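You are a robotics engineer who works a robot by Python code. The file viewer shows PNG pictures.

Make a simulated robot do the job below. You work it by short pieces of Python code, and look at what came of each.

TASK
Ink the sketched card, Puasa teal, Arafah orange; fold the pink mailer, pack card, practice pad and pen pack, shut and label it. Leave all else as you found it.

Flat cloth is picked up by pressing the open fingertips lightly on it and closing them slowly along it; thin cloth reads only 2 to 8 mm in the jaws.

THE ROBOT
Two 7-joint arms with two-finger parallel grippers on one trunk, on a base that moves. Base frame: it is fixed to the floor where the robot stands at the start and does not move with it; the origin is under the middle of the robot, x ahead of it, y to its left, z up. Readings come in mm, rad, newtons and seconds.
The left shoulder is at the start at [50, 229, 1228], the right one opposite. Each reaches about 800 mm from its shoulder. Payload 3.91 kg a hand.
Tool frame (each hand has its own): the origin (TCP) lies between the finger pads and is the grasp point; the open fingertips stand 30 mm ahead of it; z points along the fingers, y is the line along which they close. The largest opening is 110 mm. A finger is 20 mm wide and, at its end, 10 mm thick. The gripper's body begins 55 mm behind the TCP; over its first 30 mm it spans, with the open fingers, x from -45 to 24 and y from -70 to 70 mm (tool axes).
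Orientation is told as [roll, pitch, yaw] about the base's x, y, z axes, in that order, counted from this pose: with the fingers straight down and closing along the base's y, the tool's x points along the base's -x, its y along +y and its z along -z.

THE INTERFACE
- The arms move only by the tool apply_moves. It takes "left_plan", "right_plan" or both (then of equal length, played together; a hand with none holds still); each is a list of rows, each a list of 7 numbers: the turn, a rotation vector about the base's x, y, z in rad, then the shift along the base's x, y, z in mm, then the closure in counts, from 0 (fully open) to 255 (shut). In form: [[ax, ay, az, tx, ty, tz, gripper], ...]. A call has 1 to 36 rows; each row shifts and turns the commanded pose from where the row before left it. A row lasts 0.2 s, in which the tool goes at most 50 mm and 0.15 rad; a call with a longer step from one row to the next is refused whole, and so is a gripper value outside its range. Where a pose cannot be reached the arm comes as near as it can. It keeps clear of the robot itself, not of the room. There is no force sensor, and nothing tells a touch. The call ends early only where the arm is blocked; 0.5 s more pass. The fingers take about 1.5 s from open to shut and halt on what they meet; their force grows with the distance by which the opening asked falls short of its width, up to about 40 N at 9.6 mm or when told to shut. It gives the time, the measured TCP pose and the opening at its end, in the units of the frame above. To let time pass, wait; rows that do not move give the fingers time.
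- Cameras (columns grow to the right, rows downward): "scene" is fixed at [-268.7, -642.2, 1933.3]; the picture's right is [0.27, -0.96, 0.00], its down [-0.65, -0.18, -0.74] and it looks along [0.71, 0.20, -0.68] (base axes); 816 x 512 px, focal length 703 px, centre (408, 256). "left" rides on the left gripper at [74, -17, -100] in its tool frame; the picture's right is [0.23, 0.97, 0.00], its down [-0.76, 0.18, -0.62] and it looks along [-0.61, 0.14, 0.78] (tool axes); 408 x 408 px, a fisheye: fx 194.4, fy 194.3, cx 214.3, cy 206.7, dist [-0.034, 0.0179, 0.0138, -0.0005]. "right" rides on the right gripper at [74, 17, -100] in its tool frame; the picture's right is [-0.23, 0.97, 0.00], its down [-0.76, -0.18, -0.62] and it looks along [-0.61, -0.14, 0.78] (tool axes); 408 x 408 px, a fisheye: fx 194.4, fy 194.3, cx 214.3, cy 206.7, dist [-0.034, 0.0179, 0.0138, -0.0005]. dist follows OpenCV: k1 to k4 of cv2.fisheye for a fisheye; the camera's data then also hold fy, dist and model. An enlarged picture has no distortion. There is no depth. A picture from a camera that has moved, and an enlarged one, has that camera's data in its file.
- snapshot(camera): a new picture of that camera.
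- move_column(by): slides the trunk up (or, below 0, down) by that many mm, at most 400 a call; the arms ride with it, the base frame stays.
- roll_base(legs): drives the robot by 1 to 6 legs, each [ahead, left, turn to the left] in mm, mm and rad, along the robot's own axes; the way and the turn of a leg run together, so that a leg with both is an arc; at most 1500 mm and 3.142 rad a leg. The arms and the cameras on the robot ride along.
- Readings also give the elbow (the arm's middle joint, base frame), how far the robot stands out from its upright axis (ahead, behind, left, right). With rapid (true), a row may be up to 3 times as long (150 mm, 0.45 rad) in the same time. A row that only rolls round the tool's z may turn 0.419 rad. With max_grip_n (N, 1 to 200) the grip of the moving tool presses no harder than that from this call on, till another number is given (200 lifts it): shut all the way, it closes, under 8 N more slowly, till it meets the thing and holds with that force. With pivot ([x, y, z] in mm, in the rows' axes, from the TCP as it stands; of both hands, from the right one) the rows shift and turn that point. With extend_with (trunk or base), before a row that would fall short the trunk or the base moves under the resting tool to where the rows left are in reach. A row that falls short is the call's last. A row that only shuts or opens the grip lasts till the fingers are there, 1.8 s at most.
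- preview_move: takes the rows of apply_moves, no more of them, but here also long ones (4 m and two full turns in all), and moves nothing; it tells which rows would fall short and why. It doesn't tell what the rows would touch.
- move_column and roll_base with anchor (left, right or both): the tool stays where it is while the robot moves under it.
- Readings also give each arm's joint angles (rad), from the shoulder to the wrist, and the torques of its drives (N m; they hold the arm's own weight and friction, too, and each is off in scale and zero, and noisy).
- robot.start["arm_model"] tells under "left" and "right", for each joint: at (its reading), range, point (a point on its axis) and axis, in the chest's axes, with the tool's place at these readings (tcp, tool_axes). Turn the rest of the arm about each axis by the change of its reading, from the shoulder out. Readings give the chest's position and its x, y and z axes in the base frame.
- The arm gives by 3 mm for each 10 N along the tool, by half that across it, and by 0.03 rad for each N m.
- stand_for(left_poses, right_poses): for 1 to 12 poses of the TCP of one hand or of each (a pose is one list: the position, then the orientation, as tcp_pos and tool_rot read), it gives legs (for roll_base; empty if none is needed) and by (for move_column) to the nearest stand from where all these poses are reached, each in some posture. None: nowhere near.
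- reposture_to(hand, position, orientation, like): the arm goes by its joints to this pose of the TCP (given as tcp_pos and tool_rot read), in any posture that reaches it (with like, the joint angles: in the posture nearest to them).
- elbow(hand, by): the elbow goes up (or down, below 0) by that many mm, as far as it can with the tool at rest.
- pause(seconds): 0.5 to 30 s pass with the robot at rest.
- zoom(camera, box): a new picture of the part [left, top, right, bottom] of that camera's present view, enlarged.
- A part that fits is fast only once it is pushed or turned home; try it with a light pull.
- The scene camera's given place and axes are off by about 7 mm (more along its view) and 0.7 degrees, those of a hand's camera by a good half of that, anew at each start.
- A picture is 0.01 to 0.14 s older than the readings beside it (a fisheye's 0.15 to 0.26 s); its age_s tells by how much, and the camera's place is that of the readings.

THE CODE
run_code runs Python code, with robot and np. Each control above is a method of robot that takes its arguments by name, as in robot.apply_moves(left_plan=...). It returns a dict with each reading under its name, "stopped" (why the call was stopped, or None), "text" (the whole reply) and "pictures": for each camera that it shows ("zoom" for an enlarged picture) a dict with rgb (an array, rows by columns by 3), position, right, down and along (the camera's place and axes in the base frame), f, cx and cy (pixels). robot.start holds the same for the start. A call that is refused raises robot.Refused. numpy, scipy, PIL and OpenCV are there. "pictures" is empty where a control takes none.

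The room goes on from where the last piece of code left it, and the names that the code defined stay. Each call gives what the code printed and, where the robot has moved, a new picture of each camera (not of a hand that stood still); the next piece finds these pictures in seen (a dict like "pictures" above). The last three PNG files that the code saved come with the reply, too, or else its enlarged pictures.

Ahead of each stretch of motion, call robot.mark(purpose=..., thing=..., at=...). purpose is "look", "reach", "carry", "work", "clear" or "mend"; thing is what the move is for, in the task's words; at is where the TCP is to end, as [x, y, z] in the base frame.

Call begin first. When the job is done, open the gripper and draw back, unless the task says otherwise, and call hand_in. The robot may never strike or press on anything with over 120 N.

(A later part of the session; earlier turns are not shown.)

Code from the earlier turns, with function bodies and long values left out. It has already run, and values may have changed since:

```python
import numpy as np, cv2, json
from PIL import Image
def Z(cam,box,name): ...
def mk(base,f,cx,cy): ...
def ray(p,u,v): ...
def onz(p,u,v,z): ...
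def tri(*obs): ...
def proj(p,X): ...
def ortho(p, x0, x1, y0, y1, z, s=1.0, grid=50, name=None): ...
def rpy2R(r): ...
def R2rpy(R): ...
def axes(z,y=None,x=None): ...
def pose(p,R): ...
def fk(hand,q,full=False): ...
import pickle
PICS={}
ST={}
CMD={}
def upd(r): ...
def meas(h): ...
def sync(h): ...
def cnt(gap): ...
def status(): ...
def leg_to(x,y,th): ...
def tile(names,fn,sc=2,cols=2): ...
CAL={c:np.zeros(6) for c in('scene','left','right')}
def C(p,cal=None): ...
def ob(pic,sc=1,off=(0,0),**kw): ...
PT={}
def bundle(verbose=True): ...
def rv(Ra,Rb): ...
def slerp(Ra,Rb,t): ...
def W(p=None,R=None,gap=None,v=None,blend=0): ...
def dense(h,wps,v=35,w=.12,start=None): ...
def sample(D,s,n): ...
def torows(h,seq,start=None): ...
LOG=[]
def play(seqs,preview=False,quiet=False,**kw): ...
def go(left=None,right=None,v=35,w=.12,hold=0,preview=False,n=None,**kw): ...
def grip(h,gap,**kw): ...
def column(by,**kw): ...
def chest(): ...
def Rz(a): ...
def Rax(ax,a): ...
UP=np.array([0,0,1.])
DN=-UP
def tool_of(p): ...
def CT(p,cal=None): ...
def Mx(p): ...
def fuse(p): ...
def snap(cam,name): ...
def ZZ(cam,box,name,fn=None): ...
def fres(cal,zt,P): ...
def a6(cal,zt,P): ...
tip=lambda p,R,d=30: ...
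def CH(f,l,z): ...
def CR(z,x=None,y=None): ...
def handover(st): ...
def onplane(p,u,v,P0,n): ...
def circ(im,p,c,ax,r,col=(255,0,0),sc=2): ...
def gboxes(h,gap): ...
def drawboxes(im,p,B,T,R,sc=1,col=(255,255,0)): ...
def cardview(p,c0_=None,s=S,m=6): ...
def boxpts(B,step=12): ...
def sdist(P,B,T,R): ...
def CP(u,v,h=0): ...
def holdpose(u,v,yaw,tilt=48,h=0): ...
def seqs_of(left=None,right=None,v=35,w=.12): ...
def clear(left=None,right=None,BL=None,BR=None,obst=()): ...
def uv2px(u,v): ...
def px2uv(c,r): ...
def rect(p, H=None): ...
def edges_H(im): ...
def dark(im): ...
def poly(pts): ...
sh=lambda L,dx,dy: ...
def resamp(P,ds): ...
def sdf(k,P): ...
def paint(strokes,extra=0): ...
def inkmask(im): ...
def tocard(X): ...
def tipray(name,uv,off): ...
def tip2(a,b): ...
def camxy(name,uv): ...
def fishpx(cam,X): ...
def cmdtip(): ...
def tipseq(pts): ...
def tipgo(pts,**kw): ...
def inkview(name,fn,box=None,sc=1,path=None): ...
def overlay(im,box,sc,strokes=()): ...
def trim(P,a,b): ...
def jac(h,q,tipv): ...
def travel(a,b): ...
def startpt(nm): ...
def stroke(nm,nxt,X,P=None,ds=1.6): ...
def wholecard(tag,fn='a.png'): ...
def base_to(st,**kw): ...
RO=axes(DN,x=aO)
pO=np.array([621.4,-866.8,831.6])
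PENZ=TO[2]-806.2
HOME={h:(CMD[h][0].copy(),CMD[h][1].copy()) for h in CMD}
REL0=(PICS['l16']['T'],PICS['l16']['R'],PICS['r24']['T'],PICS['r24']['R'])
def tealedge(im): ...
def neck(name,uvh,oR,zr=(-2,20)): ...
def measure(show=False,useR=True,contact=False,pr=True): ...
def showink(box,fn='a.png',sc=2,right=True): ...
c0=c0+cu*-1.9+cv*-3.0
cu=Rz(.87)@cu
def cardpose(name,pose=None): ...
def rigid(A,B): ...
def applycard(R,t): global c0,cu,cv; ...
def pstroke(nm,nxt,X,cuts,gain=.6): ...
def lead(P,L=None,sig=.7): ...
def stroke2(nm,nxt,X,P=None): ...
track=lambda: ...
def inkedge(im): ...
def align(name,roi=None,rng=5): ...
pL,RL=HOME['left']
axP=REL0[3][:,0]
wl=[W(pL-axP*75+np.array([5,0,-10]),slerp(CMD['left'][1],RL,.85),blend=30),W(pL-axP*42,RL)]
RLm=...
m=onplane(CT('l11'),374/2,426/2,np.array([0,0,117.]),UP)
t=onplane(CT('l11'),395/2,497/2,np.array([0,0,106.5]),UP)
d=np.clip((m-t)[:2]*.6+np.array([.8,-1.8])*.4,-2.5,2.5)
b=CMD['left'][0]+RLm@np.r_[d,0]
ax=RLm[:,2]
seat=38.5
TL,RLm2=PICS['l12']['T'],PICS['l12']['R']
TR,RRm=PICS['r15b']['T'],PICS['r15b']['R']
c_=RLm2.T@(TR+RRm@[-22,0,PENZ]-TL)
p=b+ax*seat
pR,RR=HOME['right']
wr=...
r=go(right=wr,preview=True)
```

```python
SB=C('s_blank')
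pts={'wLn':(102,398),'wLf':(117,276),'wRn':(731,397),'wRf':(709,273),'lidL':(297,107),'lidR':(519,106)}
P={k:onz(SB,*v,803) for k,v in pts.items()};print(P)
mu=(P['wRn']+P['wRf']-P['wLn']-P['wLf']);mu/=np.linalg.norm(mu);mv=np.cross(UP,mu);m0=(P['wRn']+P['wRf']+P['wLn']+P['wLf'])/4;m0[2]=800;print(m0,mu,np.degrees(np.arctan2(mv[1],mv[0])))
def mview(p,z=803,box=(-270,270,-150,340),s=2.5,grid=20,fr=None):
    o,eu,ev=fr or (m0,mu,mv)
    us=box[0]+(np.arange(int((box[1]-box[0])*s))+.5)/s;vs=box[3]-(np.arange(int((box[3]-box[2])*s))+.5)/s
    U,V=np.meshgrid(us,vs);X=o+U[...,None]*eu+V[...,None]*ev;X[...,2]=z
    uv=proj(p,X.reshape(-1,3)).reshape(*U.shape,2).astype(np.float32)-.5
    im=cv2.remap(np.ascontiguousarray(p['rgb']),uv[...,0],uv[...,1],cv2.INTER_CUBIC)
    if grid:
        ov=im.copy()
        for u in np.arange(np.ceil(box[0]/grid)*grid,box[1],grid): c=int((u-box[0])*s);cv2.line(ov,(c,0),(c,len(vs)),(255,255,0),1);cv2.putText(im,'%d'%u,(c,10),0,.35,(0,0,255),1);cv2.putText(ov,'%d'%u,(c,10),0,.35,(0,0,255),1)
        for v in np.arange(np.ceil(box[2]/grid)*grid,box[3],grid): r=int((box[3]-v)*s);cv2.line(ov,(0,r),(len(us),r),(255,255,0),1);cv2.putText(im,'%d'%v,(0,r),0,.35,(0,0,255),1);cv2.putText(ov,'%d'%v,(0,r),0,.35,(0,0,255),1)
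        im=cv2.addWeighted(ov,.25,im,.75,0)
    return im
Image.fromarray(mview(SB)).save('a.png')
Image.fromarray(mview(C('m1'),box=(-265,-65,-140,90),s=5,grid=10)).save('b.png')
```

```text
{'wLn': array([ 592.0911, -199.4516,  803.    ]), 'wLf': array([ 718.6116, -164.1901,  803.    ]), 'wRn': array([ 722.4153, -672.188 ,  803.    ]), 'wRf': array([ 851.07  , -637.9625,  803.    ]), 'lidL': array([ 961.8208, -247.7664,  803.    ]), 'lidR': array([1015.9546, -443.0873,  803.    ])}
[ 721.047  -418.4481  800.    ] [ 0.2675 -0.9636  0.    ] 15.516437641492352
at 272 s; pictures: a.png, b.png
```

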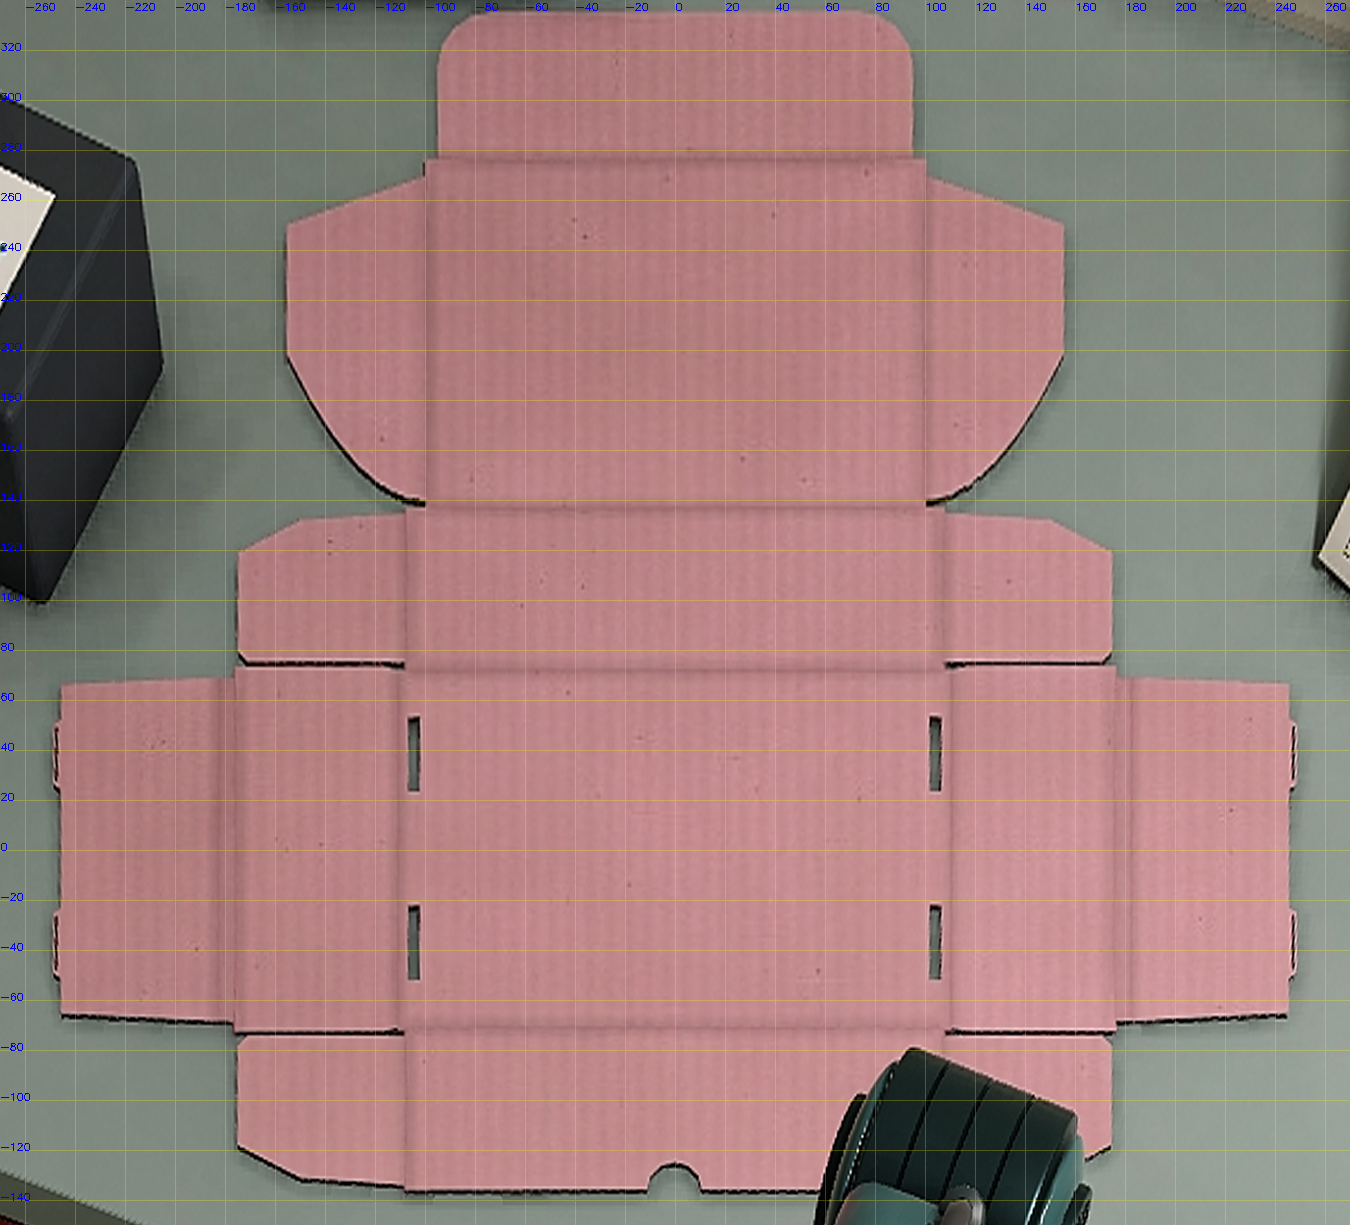

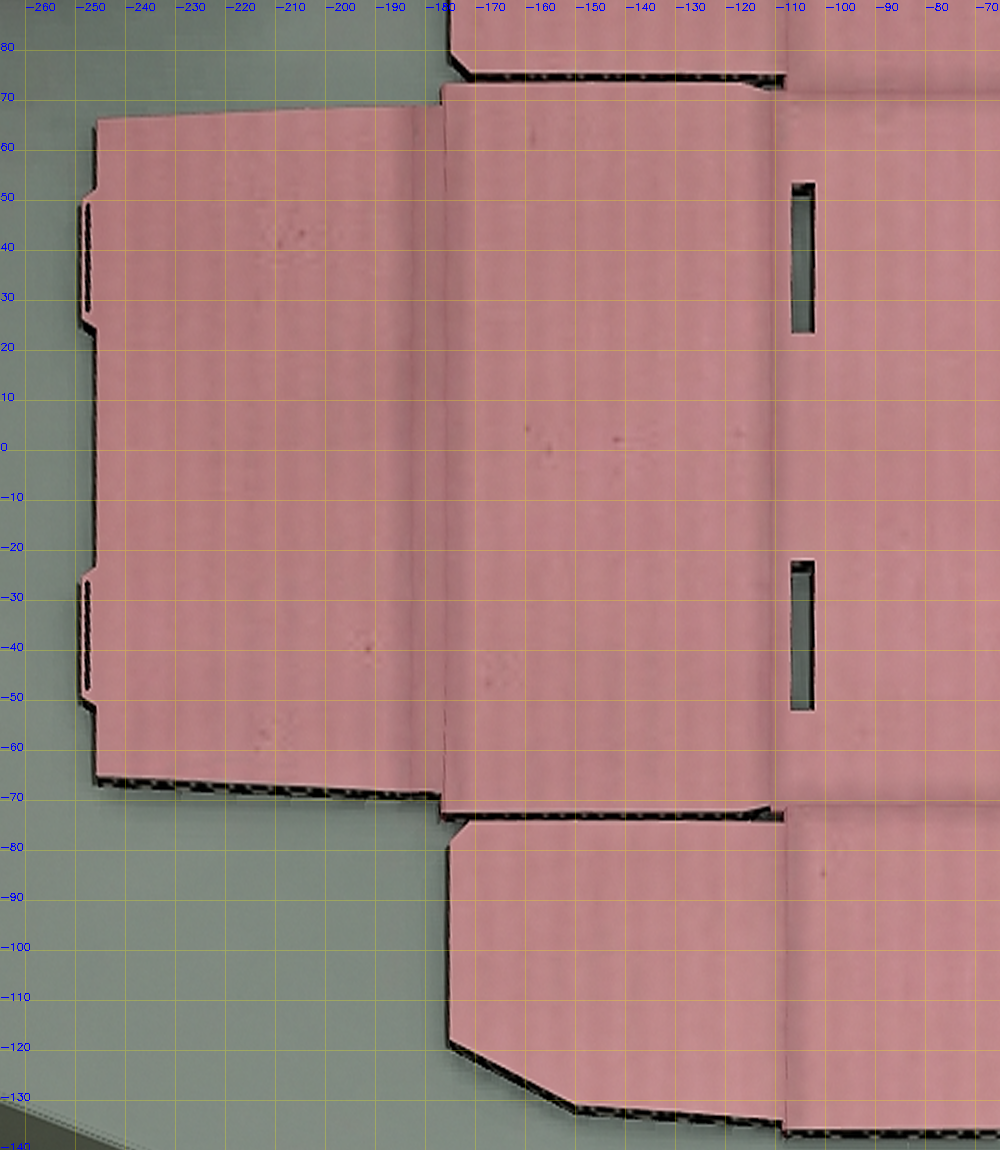

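```python
# table front edge (top corner) from the first scene picture
im=ortho(C('s0'),440,620,-1000,150,800,1.2,grid=20,name='a.png')
m0=m0+mv*.3
def mir(P): return [(-u,v) for u,v in P]
def flip(P): return [(u,-v) for u,v in P]
ear=[(108,74.5),(171,74.5),(175,79),(175,118.5),(150,131.5),(108,134)]
outer=[(110.8,-72.8),(176.5,-72.8),(176.5,72.8),(110.8,72.8)];strip=[(176.5,-69),(183,-69),(183,69),(176.5,69)]
inner=[(183,-69),(246,-65.7),(246,-52),(249,-50),(249,-26),(246,-24),(246,24),(249,26),(249,50),(246,52),(246,65.7),(183,69)]
dust=[(100,140),(112,142),(124,150),(138,168),(155,197),(155,250),(100,268.5)]
PAN={'base':(None,None,None,[(-110.8,-71.5),(110.8,-71.5),(110.8,71.5),(-110.8,71.5)]),
'front':('base',(0,-71.5),(-1,0),[(-108,-71.5),(-108,-135.7),(-11,-135.7),(-8,-128),(0,-125),(8,-128),(11,-135.7),(108,-135.7),(108,-71.5)]),
'back':('base',(0,71.5),(1,0),[(-108,71.5),(108,71.5),(108,136.7),(-108,136.7)]),
'eFR':('front',(108,0),(0,-1),flip(ear)),'eFL':('front',(-108,0),(0,1),mir(flip(ear))),'eBR':('back',(108,0),(0,-1),ear),'eBL':('back',(-108,0),(0,1),mir(ear)),
'oR':('base',(110.8,0),(0,-1),outer),'sR':('oR',(176.5,0),(0,-1),strip),'iR':('sR',(183,0),(0,-1),inner),
'oL':('base',(-110.8,0),(0,1),mir(outer)),'sL':('oL',(-176.5,0),(0,1),mir(strip)),'iL':('sL',(-183,0),(0,1),mir(inner)),
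'lid':('back',(0,136.7),(1,0),[(-100,136.7),(100,136.7),(100,276),(-100,276)]),
'dR':('lid',(100,0),(0,-1),dust),'dL':('lid',(-100,0),(0,1),mir(dust)),
'tuck':('lid',(0,276),(1,0),[(-95,276),(95,276),(95,315),(92,326),(85,333),(76,335),(-76,335),(-85,333),(-92,326),(-95,315)])}
ANG={k:0. for k in PAN};BOX=[m0[0],m0[1],np.degrees(np.arctan2(mv[1],mv[0]))]
def bframe(box=None):
    x,y,a=(box if box is not None else BOX)[:3];v=np.array([np.cos(np.radians(a)),np.sin(np.radians(a)),0]);return np.array([x,y,800.]),np.stack([np.cross(v,UP),v,UP],1)
def BP(u,v,z=0,box=None): o,A=bframe(box);return o+A@np.array([u,v,z],float)
def BD(u,v,z=0,box=None): return bframe(box)[1]@np.array([u,v,z],float)
def tobox(X,box=None): o,A=bframe(box);return (np.array(X)-o)@A
def ptrans(ang=None,box=None):
    ang={**ANG,**(ang or {})};o,A=bframe(box);T={}
    for k,(par,h,ax,_) in PAN.items():
        if par is None: T[k]=(A,o+UP*1.5);continue
        Rp,tp=T[par];Rk=Rax([ax[0],ax[1],0],ang[k]);hp=np.array([h[0],h[1],0.]);T[k]=(Rp@Rk,Rp@(hp-Rk@hp)+tp)
    return T
def ppt(k,u,v,w=0,ang=None,box=None): R,t=ptrans(ang,box)[k];return R@np.array([u,v,w],float)+t
def drawbox(name,fn=None,ang=None,box=None,sc=2,only=None,w=0):
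    p=C(name);im=cv2.resize(p['rgb'],None,fx=sc,fy=sc,interpolation=cv2.INTER_CUBIC);T=ptrans(ang,box)
    for k,(_,_,_,P) in PAN.items():
        if only and k not in only: continue
        P=np.array(P+P[:1],float);Q=np.vstack([a+(b-a)*np.linspace(0,1,9)[:,None] for a,b in zip(P,P[1:])]);X=np.c_[Q,np.full(len(Q),w)]@T[k][0].T+T[k][1]
        if p.get('model')!='fisheye' and ((X-p['position'])@p['along']).min()<5: continue
        cv2.polylines(im,[np.int32(np.clip(proj(p,X)*sc-.5,-2e4,2e4)*8)],False,(255,255,0),1,cv2.LINE_AA,3)
    if fn: Image.fromarray(im).save(fn)
    return im
from matplotlib.path import Path as MPath
```

```text
Traceback (most recent call last):
  File "code94", line 42, in <module>
    from matplotlib.path import Path as MPath
ModuleNotFoundError: No module named 'matplotlib'
at 272 s; pictures: a.png
```

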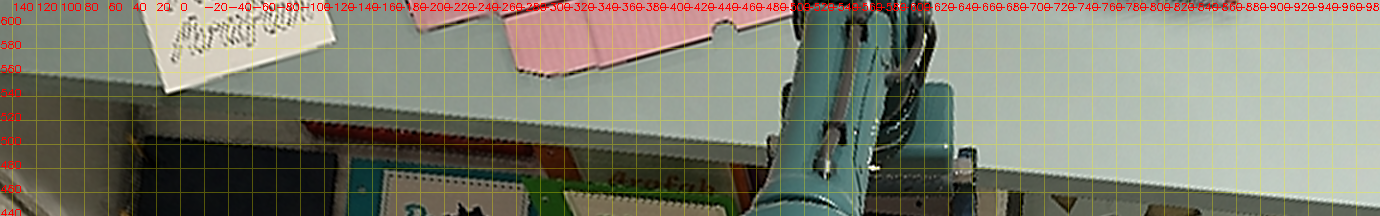

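```python
def pansamples(k,step=3):
    P=np.array(PAN[k][3],float);lo,hi=P.min(0),P.max(0);c=np.float32(P)
    G=np.array([(u,v) for u in np.arange(lo[0],hi[0],step*1.5) for v in np.arange(lo[1],hi[1],step*1.5) if cv2.pointPolygonTest(c,(float(u),float(v)),False)>=0])
    E=np.vstack([a+(b-a)*np.linspace(0,1,max(2,int(np.linalg.norm(b-a)/2)))[:,None] for a,b in zip(P,np.roll(P,-1,0))])
    Q=np.vstack([G,E]);return np.vstack([np.c_[Q,np.full(len(Q),w)] for w in(-1.5,1.5)])
PS={k:pansamples(k) for k in PAN}
def boxclear(h,p,R,gap,ang=None,box=None,only=None,lim=25):
    T=ptrans(ang,box);B=gboxes(h,gap);out={}
    for k in (only or PAN):
        d=sdist(PS[k]@T[k][0].T+T[k][1],B,p,R).min()
        if d<lim or only: out[k]=round(float(d),1)
    return out
TA=-5.65;tn=Rz(TA)@[1,0,0];te=np.array([505,-420,0.])
TABLE=([((0,-1500,-35),(620,700,0))],te+UP*800,Rz(TA))
BOX1=[*(te+tn*96)[:2],TA];WF=(*(te-tn*300)[:2],np.radians(TA));print(BOX1,WF)
def vdown(box=None,yaw=0): return axes(DN,x=Rz(yaw)@BD(0,-1,0,box))
robot.mark(purpose='reach',thing='pink mailer',at=[float(x) for x in BP(-10,25,33)])
base_to(WF,anchor='right');status()
wl=[W(BP(-10,25,120),vdown(),gap=110,blend=40),W(BP(-10,25,48),v=25)]
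r=go(left=wl,preview=True)
r2=go(left=wl+[W(BP(-10,25,30)),W(BP(-10,25,30,BOX1),vdown(BOX1))],preview=True)
if 'every row' in r['text']:
    go(left=wl);snap('left','t');drawbox('t','a.png',w=1.5)
```

```text
[np.float64(600.5336189337701), np.float64(-429.45133077493364), -5.65] (np.float64(206.45744083196854), np.float64(-390.46459132833246), np.float64(-0.09861110273767963))
base: None [205.6, -389.4, 1108.1] -5.756200347164652
t=277.3 stop=None base=[207.2, -392.1, -0.101] chest_z=1108
 l p=[ 638.8 -334.6 1097.1] rpy=[-0.785, -0.005, -0.093] gap=31.7  err=[0. 0. 0.] rerr=[0. 0. 0.] q=[ 2.05  0.92 -1.78  1.88  2.4  -1.03  0.83] elbow=[ 487.   46. 1197.]
 r p=[ 618.8 -866.7  887.3] rpy=[0.006, 0.0, 1.46] gap=23.6  err=[-2.6  0.1  0.7] rerr=[ 0.001  0.006 -0.002] q=[ 1.44  1.23 -1.49  1.58  1.53 -1.53 -1.22] elbow=[ 324. -921. 1094.]
11 rows; every row is in reach
15 rows; every row is in reach
t=280.0 stop=None base=[207.2, -392.1, -0.101] chest_z=1107
 l p=[ 743.9 -400.   845.4] rpy=[-0.001, 0.003, 0.267] gap=110.1  err=[ 1.2  2.  -2.6] rerr=[-0.002  0.003 -0.004] q=[ 1.78  0.12 -2.2   1.21  2.03 -1.11  1.29] elbow=[ 585. -178. 1162.]
 r p=[ 618.7 -866.8  887.4] rpy=[0.006, -0.002, 1.46] gap=23.6  err=[-2.7  0.   0.8] rerr=[ 0.003  0.006 -0.002] q=[ 1.44  1.23 -1.49  1.58  1.53 -1.53 -1.22] elbow=[ 325. -920. 1090.]
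at 280 s; pictures: scene, left, a.png
```

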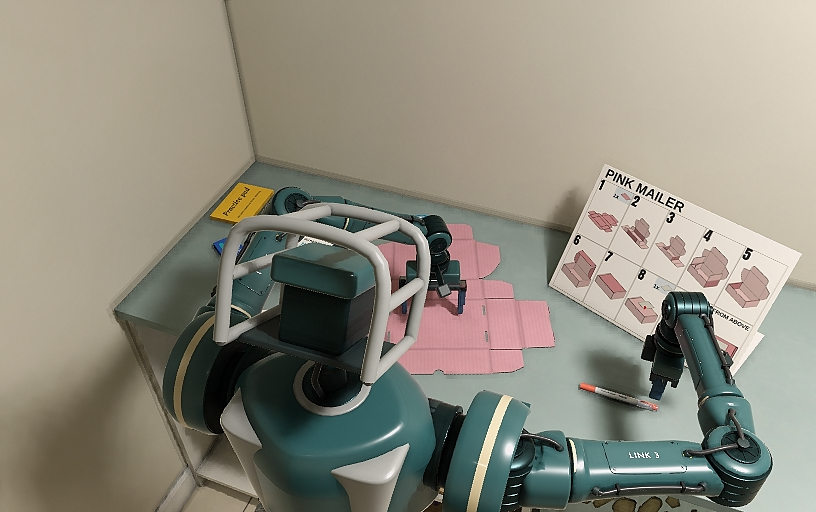

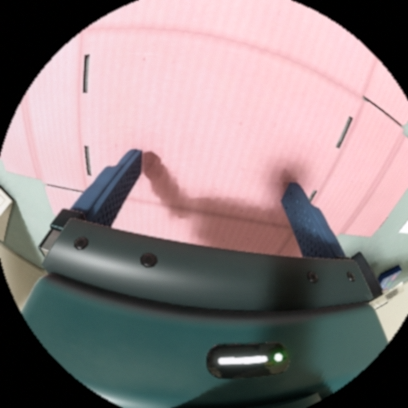

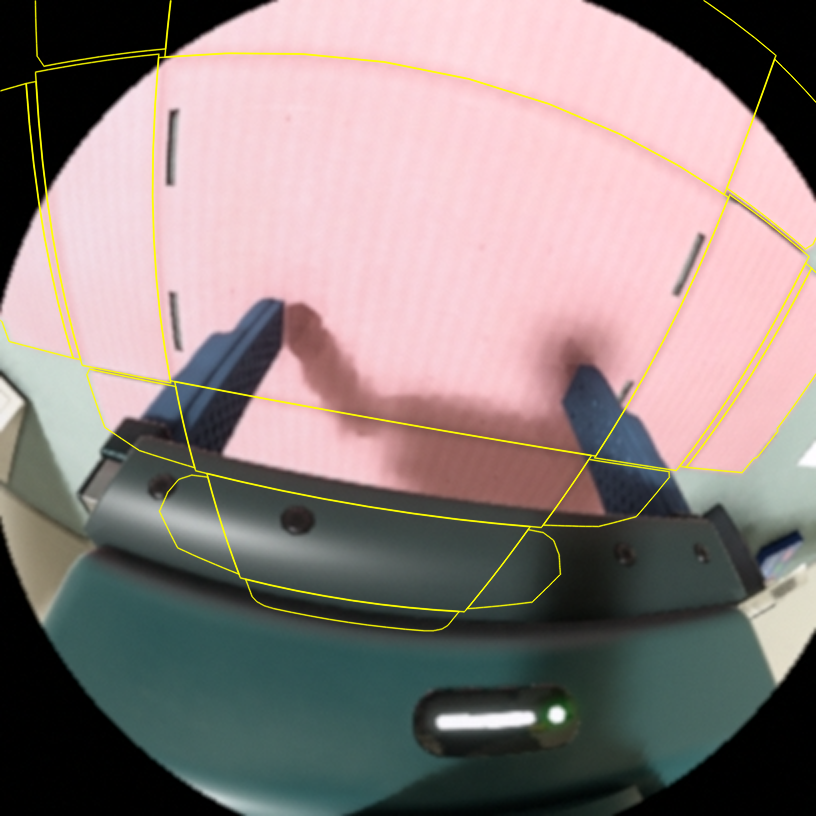

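```python
import inspect
status()
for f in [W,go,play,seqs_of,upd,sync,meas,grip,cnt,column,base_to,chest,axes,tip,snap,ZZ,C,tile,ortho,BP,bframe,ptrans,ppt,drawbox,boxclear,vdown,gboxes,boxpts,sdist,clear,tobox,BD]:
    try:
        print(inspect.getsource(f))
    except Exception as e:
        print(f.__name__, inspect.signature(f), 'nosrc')
print(PAN); print(ANG, BOX, BOX1)
snap('scene','s_now'); snap('left','l_now')
tile(['s_now'],'a.png',sc=2,cols=1)
```

```text
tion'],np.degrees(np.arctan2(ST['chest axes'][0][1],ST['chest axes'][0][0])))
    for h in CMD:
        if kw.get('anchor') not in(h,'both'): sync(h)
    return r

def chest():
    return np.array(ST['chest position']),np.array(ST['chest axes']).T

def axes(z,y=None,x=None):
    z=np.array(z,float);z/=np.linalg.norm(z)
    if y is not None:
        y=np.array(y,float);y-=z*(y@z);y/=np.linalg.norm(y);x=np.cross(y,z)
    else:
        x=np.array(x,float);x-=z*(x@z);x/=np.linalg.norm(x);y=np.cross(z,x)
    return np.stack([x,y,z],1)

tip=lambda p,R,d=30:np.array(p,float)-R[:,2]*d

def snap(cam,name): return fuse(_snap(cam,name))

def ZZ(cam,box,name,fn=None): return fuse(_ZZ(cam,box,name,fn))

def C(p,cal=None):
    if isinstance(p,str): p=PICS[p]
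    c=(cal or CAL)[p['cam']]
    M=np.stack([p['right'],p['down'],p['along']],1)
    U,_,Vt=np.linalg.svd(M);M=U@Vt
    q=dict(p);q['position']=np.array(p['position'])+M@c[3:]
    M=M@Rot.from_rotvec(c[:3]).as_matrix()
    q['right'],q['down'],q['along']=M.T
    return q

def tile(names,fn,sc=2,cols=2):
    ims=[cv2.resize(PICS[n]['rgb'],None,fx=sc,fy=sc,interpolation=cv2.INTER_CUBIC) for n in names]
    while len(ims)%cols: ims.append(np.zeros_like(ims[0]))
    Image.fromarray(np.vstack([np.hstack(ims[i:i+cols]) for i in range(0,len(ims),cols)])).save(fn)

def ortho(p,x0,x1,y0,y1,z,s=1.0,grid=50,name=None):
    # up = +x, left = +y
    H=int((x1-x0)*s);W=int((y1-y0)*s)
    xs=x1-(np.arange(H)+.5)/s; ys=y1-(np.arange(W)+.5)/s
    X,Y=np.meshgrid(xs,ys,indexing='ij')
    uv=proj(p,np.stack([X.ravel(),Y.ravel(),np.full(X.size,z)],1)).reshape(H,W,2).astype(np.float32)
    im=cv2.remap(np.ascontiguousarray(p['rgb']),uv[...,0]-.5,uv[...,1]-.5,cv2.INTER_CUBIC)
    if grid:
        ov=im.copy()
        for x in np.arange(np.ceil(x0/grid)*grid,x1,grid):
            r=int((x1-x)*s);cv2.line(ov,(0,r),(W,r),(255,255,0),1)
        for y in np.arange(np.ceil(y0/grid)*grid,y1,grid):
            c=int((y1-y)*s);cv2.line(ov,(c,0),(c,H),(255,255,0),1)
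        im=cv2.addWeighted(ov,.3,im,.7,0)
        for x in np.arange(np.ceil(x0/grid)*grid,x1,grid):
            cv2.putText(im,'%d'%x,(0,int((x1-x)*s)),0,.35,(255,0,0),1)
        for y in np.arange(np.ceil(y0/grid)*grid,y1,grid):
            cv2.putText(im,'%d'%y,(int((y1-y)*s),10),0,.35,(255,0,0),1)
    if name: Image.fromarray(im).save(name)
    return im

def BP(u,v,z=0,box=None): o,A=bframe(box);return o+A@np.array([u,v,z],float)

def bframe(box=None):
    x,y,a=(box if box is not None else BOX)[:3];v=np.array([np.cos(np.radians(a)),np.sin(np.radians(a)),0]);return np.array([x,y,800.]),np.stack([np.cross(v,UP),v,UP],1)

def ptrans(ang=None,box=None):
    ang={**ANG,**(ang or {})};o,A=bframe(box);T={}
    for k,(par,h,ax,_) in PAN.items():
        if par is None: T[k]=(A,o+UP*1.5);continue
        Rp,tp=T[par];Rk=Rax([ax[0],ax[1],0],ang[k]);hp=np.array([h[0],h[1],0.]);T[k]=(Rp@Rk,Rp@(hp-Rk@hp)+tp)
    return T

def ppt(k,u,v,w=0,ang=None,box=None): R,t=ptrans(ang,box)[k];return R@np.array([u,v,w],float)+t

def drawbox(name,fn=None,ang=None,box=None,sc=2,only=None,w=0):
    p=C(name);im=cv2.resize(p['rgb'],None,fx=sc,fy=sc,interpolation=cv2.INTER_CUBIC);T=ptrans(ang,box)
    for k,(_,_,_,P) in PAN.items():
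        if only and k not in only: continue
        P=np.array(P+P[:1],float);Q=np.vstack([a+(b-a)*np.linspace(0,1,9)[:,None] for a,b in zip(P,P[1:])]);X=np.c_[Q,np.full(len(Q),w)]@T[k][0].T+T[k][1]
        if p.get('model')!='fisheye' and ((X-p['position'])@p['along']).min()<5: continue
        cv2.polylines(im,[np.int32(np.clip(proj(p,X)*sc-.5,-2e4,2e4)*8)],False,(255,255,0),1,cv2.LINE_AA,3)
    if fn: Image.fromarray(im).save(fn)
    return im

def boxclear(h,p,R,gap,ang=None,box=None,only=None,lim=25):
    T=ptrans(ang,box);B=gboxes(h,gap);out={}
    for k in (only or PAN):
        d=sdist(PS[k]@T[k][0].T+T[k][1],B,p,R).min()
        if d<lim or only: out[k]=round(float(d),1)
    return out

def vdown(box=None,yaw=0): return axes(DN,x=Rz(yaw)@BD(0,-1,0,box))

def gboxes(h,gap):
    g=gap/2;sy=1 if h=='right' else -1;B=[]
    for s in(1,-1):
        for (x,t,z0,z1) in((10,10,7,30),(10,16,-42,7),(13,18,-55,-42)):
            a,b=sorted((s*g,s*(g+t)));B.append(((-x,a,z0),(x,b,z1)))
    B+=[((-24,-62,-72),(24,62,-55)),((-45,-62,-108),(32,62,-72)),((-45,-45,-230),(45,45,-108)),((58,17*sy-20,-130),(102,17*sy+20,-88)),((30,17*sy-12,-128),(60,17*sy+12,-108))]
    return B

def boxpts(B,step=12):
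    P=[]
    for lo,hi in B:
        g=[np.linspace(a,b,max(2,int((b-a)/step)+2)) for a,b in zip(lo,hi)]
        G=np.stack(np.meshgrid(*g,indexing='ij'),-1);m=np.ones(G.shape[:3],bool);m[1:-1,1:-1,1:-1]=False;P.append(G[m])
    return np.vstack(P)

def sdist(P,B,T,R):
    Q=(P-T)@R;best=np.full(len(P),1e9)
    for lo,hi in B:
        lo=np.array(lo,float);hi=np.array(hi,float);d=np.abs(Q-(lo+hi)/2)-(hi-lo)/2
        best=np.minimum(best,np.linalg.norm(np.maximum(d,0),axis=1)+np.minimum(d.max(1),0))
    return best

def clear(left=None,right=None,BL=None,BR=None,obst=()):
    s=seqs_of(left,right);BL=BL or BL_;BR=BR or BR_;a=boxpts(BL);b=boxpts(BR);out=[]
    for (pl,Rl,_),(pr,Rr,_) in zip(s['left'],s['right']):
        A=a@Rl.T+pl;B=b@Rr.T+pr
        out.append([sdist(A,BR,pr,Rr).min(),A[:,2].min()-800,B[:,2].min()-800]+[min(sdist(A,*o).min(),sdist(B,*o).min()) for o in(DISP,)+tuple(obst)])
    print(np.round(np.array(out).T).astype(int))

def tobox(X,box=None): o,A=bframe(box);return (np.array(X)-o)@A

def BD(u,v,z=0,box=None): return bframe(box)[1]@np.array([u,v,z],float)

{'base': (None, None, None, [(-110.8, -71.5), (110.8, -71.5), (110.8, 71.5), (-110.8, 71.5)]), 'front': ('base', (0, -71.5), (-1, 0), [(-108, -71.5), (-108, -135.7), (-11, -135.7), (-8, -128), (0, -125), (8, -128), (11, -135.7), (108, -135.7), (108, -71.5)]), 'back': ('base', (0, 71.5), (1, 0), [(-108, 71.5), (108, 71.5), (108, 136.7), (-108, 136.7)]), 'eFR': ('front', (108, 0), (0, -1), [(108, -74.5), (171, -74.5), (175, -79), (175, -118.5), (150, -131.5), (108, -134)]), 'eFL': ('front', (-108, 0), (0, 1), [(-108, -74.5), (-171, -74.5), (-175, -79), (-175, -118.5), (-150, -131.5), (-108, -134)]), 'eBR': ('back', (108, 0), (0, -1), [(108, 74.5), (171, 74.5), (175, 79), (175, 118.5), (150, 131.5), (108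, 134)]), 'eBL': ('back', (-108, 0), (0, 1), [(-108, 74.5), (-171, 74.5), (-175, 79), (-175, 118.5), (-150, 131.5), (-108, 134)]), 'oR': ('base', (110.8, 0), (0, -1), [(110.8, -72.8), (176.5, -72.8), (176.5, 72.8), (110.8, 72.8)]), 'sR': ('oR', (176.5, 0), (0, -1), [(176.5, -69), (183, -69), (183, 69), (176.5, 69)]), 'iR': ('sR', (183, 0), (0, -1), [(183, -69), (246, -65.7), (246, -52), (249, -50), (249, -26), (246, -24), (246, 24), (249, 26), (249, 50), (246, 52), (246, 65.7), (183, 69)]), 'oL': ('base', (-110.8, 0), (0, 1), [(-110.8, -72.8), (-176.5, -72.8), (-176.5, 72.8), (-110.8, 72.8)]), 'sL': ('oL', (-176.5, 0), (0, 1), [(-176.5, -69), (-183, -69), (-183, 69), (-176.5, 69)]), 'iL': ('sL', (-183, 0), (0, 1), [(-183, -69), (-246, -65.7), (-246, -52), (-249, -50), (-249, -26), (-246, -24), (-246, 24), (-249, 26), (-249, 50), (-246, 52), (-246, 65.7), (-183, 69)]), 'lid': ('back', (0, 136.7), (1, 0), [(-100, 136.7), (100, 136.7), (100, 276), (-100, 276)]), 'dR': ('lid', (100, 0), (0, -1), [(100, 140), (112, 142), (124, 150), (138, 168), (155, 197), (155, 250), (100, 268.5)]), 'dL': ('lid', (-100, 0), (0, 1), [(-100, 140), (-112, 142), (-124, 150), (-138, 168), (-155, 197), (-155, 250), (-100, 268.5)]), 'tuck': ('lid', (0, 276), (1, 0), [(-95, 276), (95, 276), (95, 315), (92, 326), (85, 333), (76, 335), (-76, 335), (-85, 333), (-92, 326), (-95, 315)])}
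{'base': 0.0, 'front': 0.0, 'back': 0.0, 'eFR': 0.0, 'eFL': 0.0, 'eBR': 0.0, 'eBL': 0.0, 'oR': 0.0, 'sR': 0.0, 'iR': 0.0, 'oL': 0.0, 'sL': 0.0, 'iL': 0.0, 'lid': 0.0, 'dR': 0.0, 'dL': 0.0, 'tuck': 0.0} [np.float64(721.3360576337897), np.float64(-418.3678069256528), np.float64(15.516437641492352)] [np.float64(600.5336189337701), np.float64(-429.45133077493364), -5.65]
at 280 s; pictures: a.png
```

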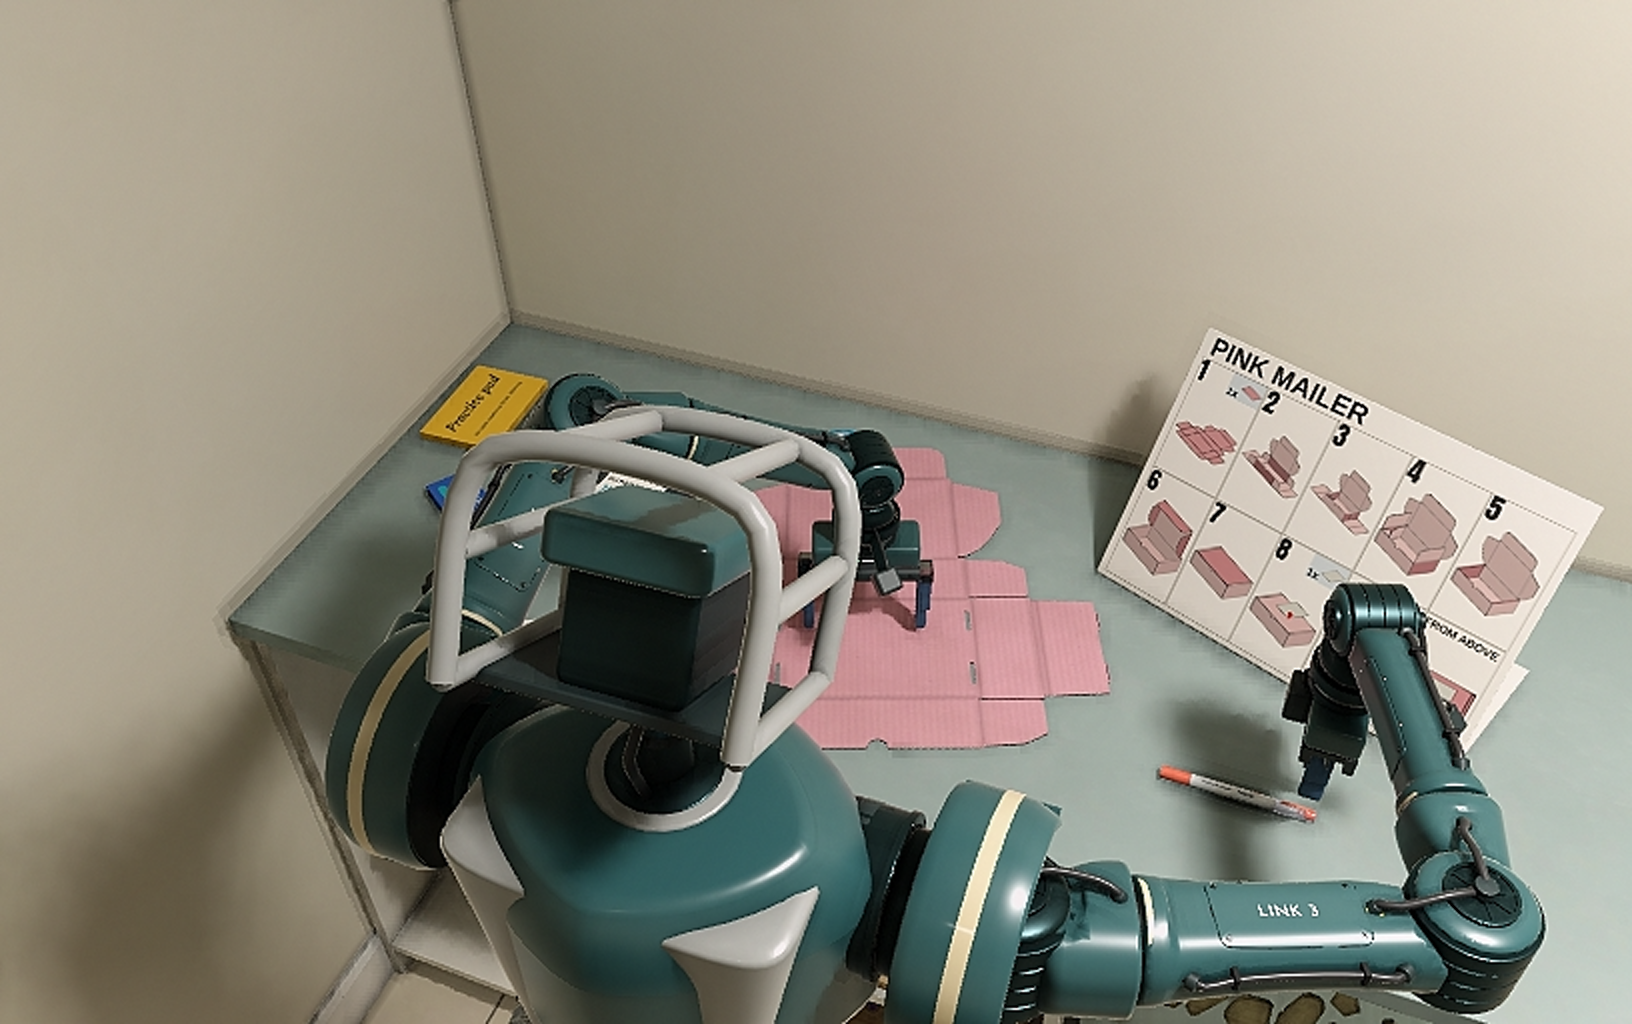

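```python
status()
ZZ('scene',[545,160,805,330],'s_sheet2','a.png')
```

```text
t=280.0 stop=None base=[207.2, -392.1, -0.101] chest_z=1107
 l p=[ 743.9 -400.   845.4] rpy=[-0.001, 0.003, 0.267] gap=110.1  err=[ 1.2  2.  -2.6] rerr=[-0.002  0.003 -0.004] q=[ 1.78  0.12 -2.2   1.21  2.03 -1.11  1.29] elbow=[ 585. -178. 1162.]
 r p=[ 618.7 -866.8  887.4] rpy=[0.006, -0.002, 1.46] gap=23.6  err=[-2.7  0.   0.8] rerr=[ 0.003  0.006 -0.002] q=[ 1.44  1.23 -1.49  1.58  1.53 -1.53 -1.22] elbow=[ 325. -920. 1090.]
at 280 s; pictures: a.png
```

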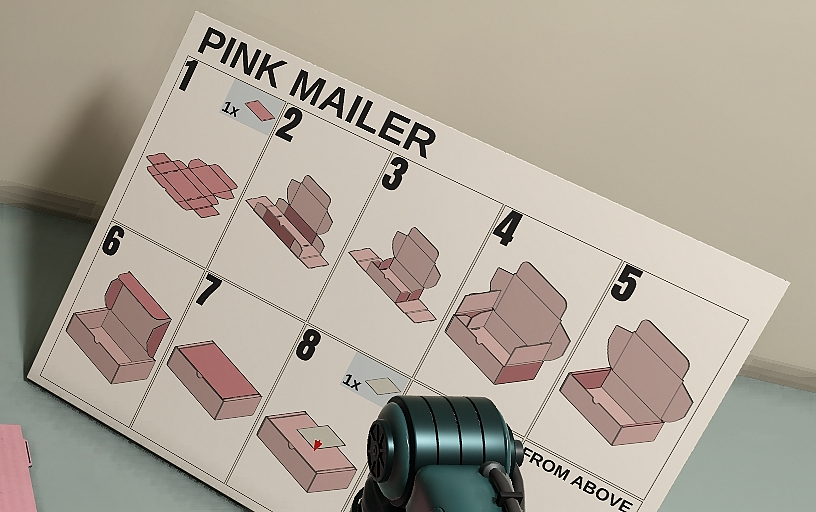

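```python
pE=BP(-10,25,32.5,BOX1)
robot.mark(purpose='reach',thing='pink mailer',at=list(map(float,BP(-10,25,33))))
r=go(left=W(BP(-10,25,32.5),vdown()),v=8)
print(ST['left_joint_torques'] if 'left_joint_torques' in ST else list(ST.keys()))
```

```text
t=280.8 stop=None base=[207.2, -392.1, -0.101] chest_z=1107
 l p=[ 742.5 -401.3  833.1] rpy=[-0.001, 0.002, 0.267] gap=110.0  err=[-0.2  0.7  0.6] rerr=[-0.001  0.002 -0.004] q=[ 1.76  0.11 -2.2   1.2   2.01 -1.09  1.29] elbow=[ 586. -178. 1152.]
 r p=[ 618.5 -866.8  887.5] rpy=[0.006, -0.002, 1.46] gap=23.6  err=[-2.9  0.   0.9] rerr=[ 0.003  0.006 -0.002] q=[ 1.44  1.23 -1.49  1.58  1.53 -1.53 -1.22] elbow=[ 322. -921. 1095.]
['stopped', 'clock', 'left_tcp_pos', 'left_tool_rot', 'left_finger_gap', 'left_joint angles', 'left_joint torques', 'left_elbow', 'right_tcp_pos', 'right_tool_rot', 'right_finger_gap', 'right_joint angles', 'right_joint torques', 'right_elbow', 'trunk travel left (down, up)', 'robot x, y, heading', 'stands out', 'chest position', 'chest axes', 'arm_model', 'stopped in leg 1', "right joints allow a turn about the tool's z of", "left joints allow a turn about the tool's z of"]
at 281 s; pictures: scene, left
```

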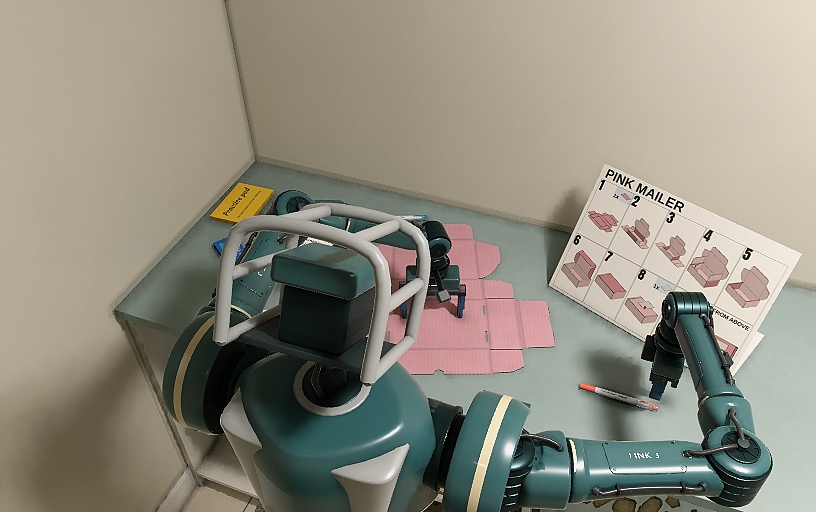

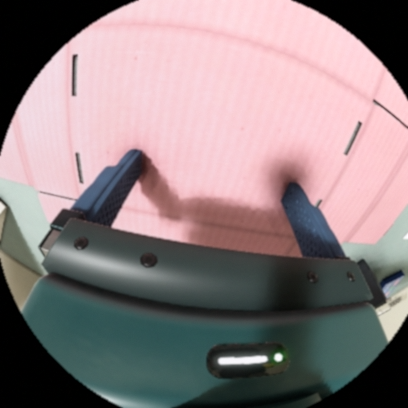

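```python
pE=BP(-10,25,31,BOX1)
robot.mark(purpose='work',thing='pink mailer',at=list(map(float,pE)))
ws=[W(BP(-10,25,31),vdown(),v=3)]
for f in np.linspace(0,1,7)[1:]:
    b=[BOX[i]+(BOX1[i]-BOX[i])*f for i in range(3)]
    ws.append(W(BP(-10,25,31,b),vdown(b)))
r=go(left=ws,v=12,w=.04)
snap('scene','s_d1');snap('left','l_d1')
drawbox('s_d1','a.png',box=BOX1);drawbox('l_d1','b.png',box=BOX1,w=1.5)
```

```text
t=283.5 stop=None base=[207.2, -392.1, -0.101] chest_z=1108
 l p=[ 626.6 -420.6  832.3] rpy=[0.0, -0.006, -0.098] gap=110.0  err=[0.2 1.4 1.3] rerr=[-0.001 -0.006  0.001] q=[ 1.86  0.13 -2.2   1.67  1.85 -0.97  1.36] elbow=[ 582. -174. 1188.]
 r p=[ 618.5 -866.7  887.5] rpy=[0.006, -0.002, 1.46] gap=23.6  err=[-2.9  0.1  0.9] rerr=[ 0.003  0.006 -0.002] q=[ 1.44  1.23 -1.49  1.58  1.53 -1.53 -1.22] elbow=[ 325. -921. 1094.]
at 284 s; pictures: scene, left, a.png, b.png
```

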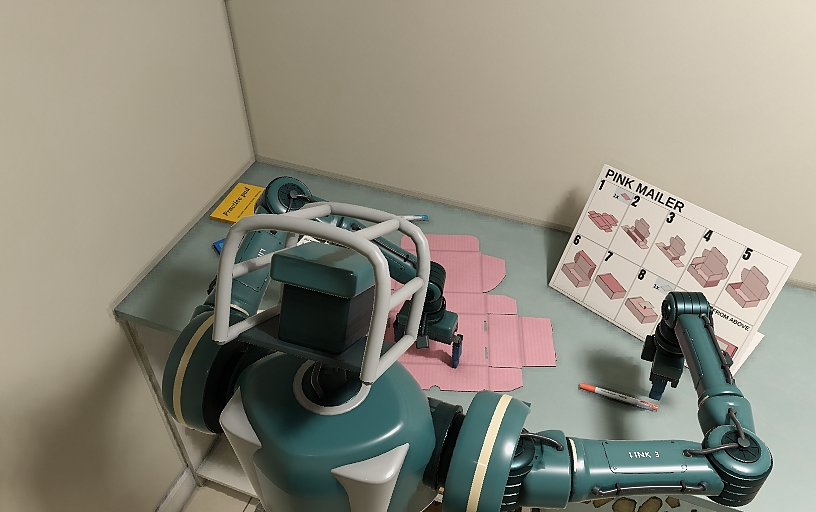

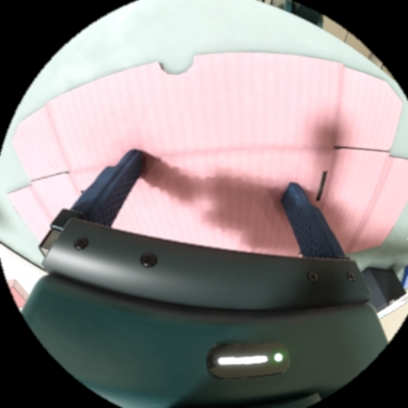

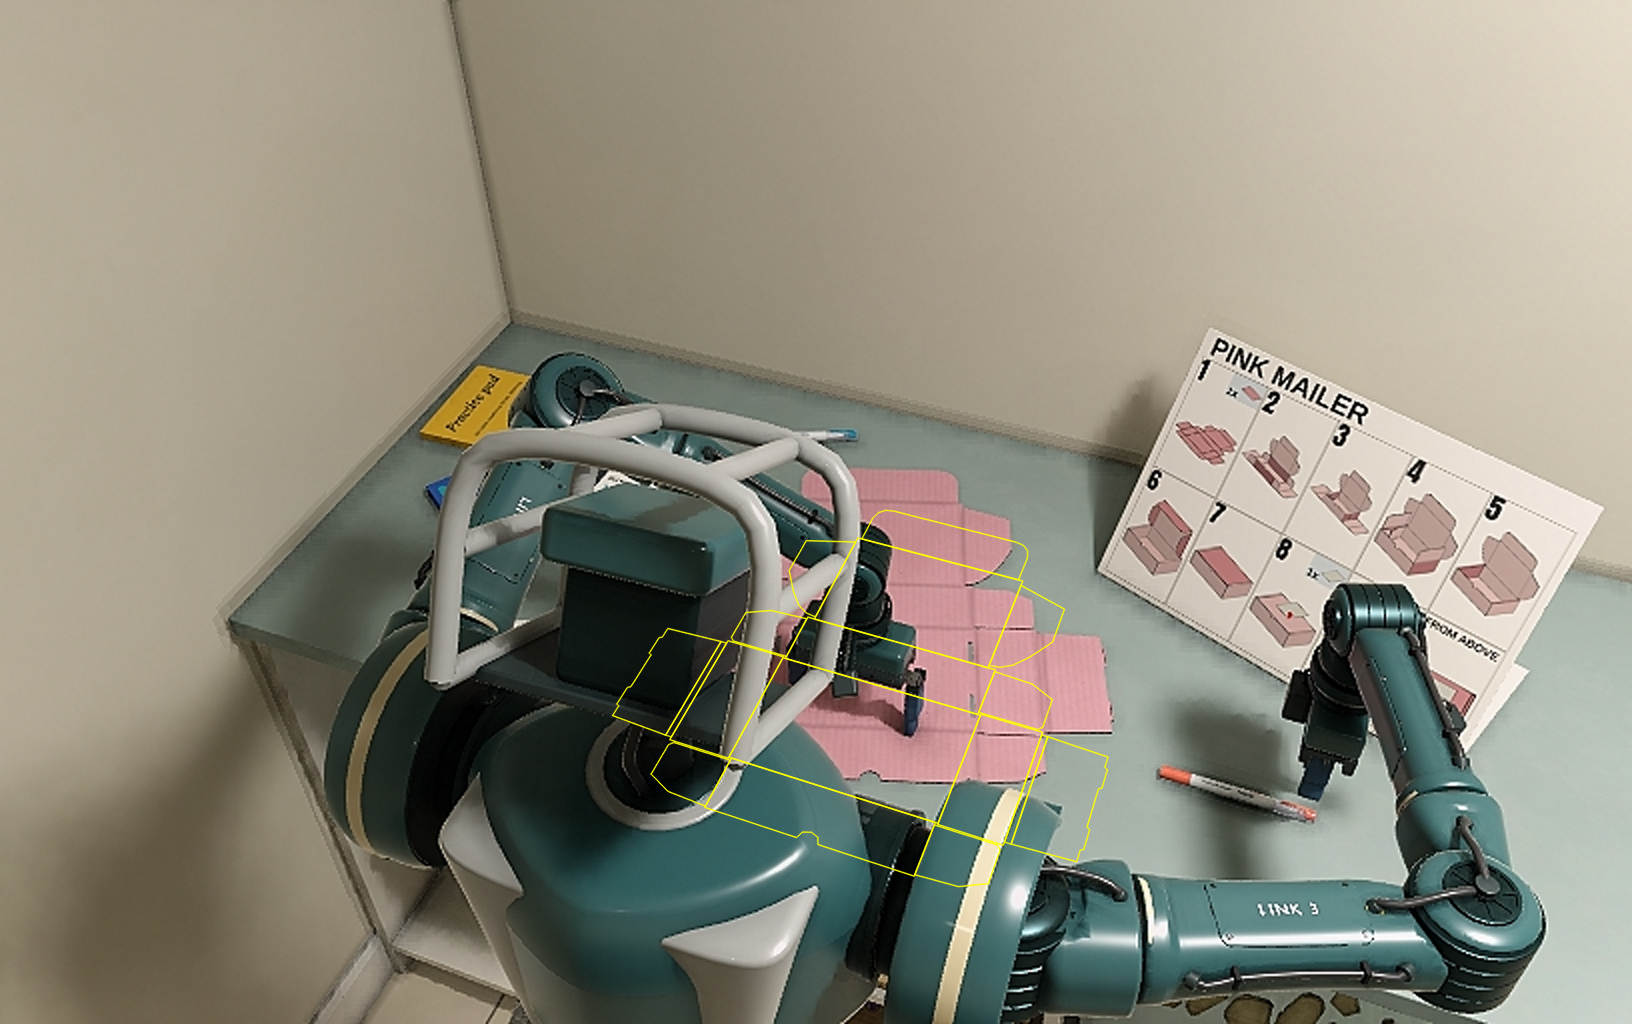

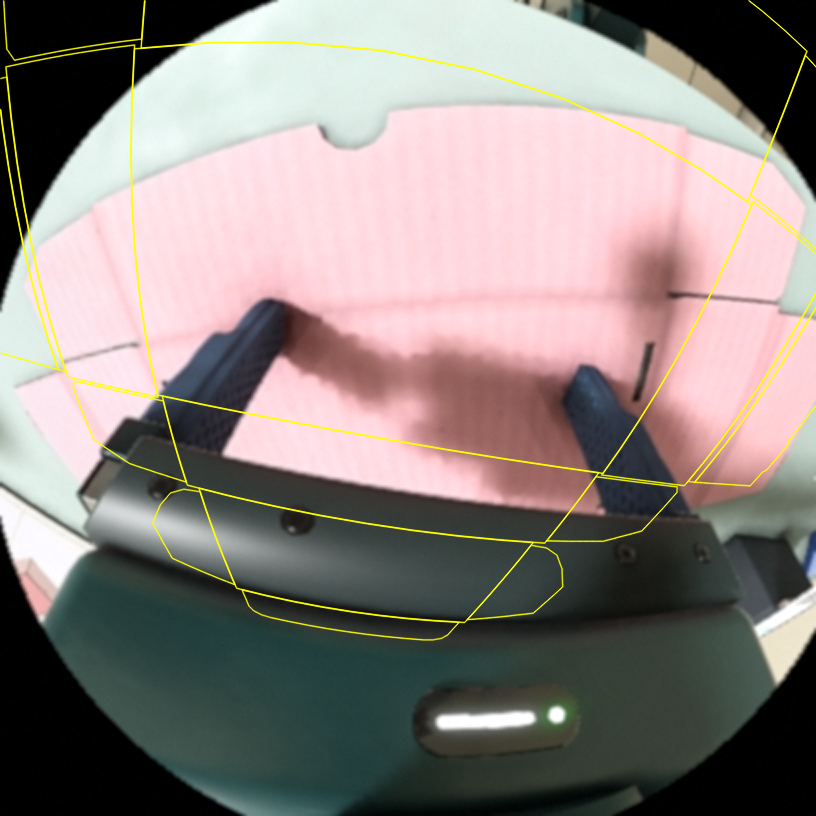

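```python
for s,c in LOG[-5:]:
    print(s['clock'],np.round(s['left_tcp_pos'],1),np.round(c['left'][0],1),s['left_joint torques'],s['left_joint angles'])
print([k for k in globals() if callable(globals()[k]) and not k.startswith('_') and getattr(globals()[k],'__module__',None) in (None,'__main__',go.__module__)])
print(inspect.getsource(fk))
ortho(C('s_d1'),480,1060,-720,-140,803,1.6,50,'a.png')
ortho(C('l_d1'),480,800,-700,-140,803,2,50,'b.png')
```

```text
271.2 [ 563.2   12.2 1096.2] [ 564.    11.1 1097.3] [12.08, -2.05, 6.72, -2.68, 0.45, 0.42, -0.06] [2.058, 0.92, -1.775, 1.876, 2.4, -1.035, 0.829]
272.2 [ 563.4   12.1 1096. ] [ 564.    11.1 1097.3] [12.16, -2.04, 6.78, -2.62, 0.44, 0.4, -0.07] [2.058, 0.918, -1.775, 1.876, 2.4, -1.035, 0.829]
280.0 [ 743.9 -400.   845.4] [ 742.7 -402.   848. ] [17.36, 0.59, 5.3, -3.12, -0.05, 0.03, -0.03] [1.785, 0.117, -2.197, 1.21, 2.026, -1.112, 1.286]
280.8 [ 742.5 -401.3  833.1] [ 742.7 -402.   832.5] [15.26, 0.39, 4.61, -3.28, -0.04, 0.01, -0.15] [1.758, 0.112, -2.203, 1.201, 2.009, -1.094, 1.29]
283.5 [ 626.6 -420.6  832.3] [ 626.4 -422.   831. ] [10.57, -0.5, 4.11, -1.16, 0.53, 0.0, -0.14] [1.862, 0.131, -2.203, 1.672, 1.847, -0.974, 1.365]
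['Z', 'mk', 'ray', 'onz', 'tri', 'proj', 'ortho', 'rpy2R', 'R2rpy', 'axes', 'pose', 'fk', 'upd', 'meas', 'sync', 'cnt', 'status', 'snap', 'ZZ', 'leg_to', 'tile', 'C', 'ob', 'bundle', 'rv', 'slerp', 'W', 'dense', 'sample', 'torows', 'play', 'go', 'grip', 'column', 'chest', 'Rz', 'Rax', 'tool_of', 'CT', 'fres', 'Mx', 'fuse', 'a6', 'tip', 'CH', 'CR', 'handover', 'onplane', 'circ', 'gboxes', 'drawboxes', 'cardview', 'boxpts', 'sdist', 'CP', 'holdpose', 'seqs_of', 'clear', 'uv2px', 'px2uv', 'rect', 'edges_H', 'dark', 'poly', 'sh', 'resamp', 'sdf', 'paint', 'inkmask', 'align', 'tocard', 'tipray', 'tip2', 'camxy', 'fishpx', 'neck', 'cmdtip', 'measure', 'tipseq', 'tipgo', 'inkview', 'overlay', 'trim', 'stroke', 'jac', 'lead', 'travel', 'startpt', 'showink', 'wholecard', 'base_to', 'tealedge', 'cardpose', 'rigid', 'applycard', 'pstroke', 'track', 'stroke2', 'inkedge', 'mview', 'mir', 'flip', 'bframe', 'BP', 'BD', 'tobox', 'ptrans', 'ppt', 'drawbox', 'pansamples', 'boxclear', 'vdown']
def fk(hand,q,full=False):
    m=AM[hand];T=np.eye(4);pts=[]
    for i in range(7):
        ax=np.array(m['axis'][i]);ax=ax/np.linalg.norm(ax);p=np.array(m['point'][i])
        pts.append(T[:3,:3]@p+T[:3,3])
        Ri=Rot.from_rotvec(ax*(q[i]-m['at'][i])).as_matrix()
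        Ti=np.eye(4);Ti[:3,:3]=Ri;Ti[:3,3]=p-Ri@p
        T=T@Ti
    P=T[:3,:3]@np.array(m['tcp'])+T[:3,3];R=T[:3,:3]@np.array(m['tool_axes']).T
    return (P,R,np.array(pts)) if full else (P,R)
at 284 s; pictures: a.png, b.png
```

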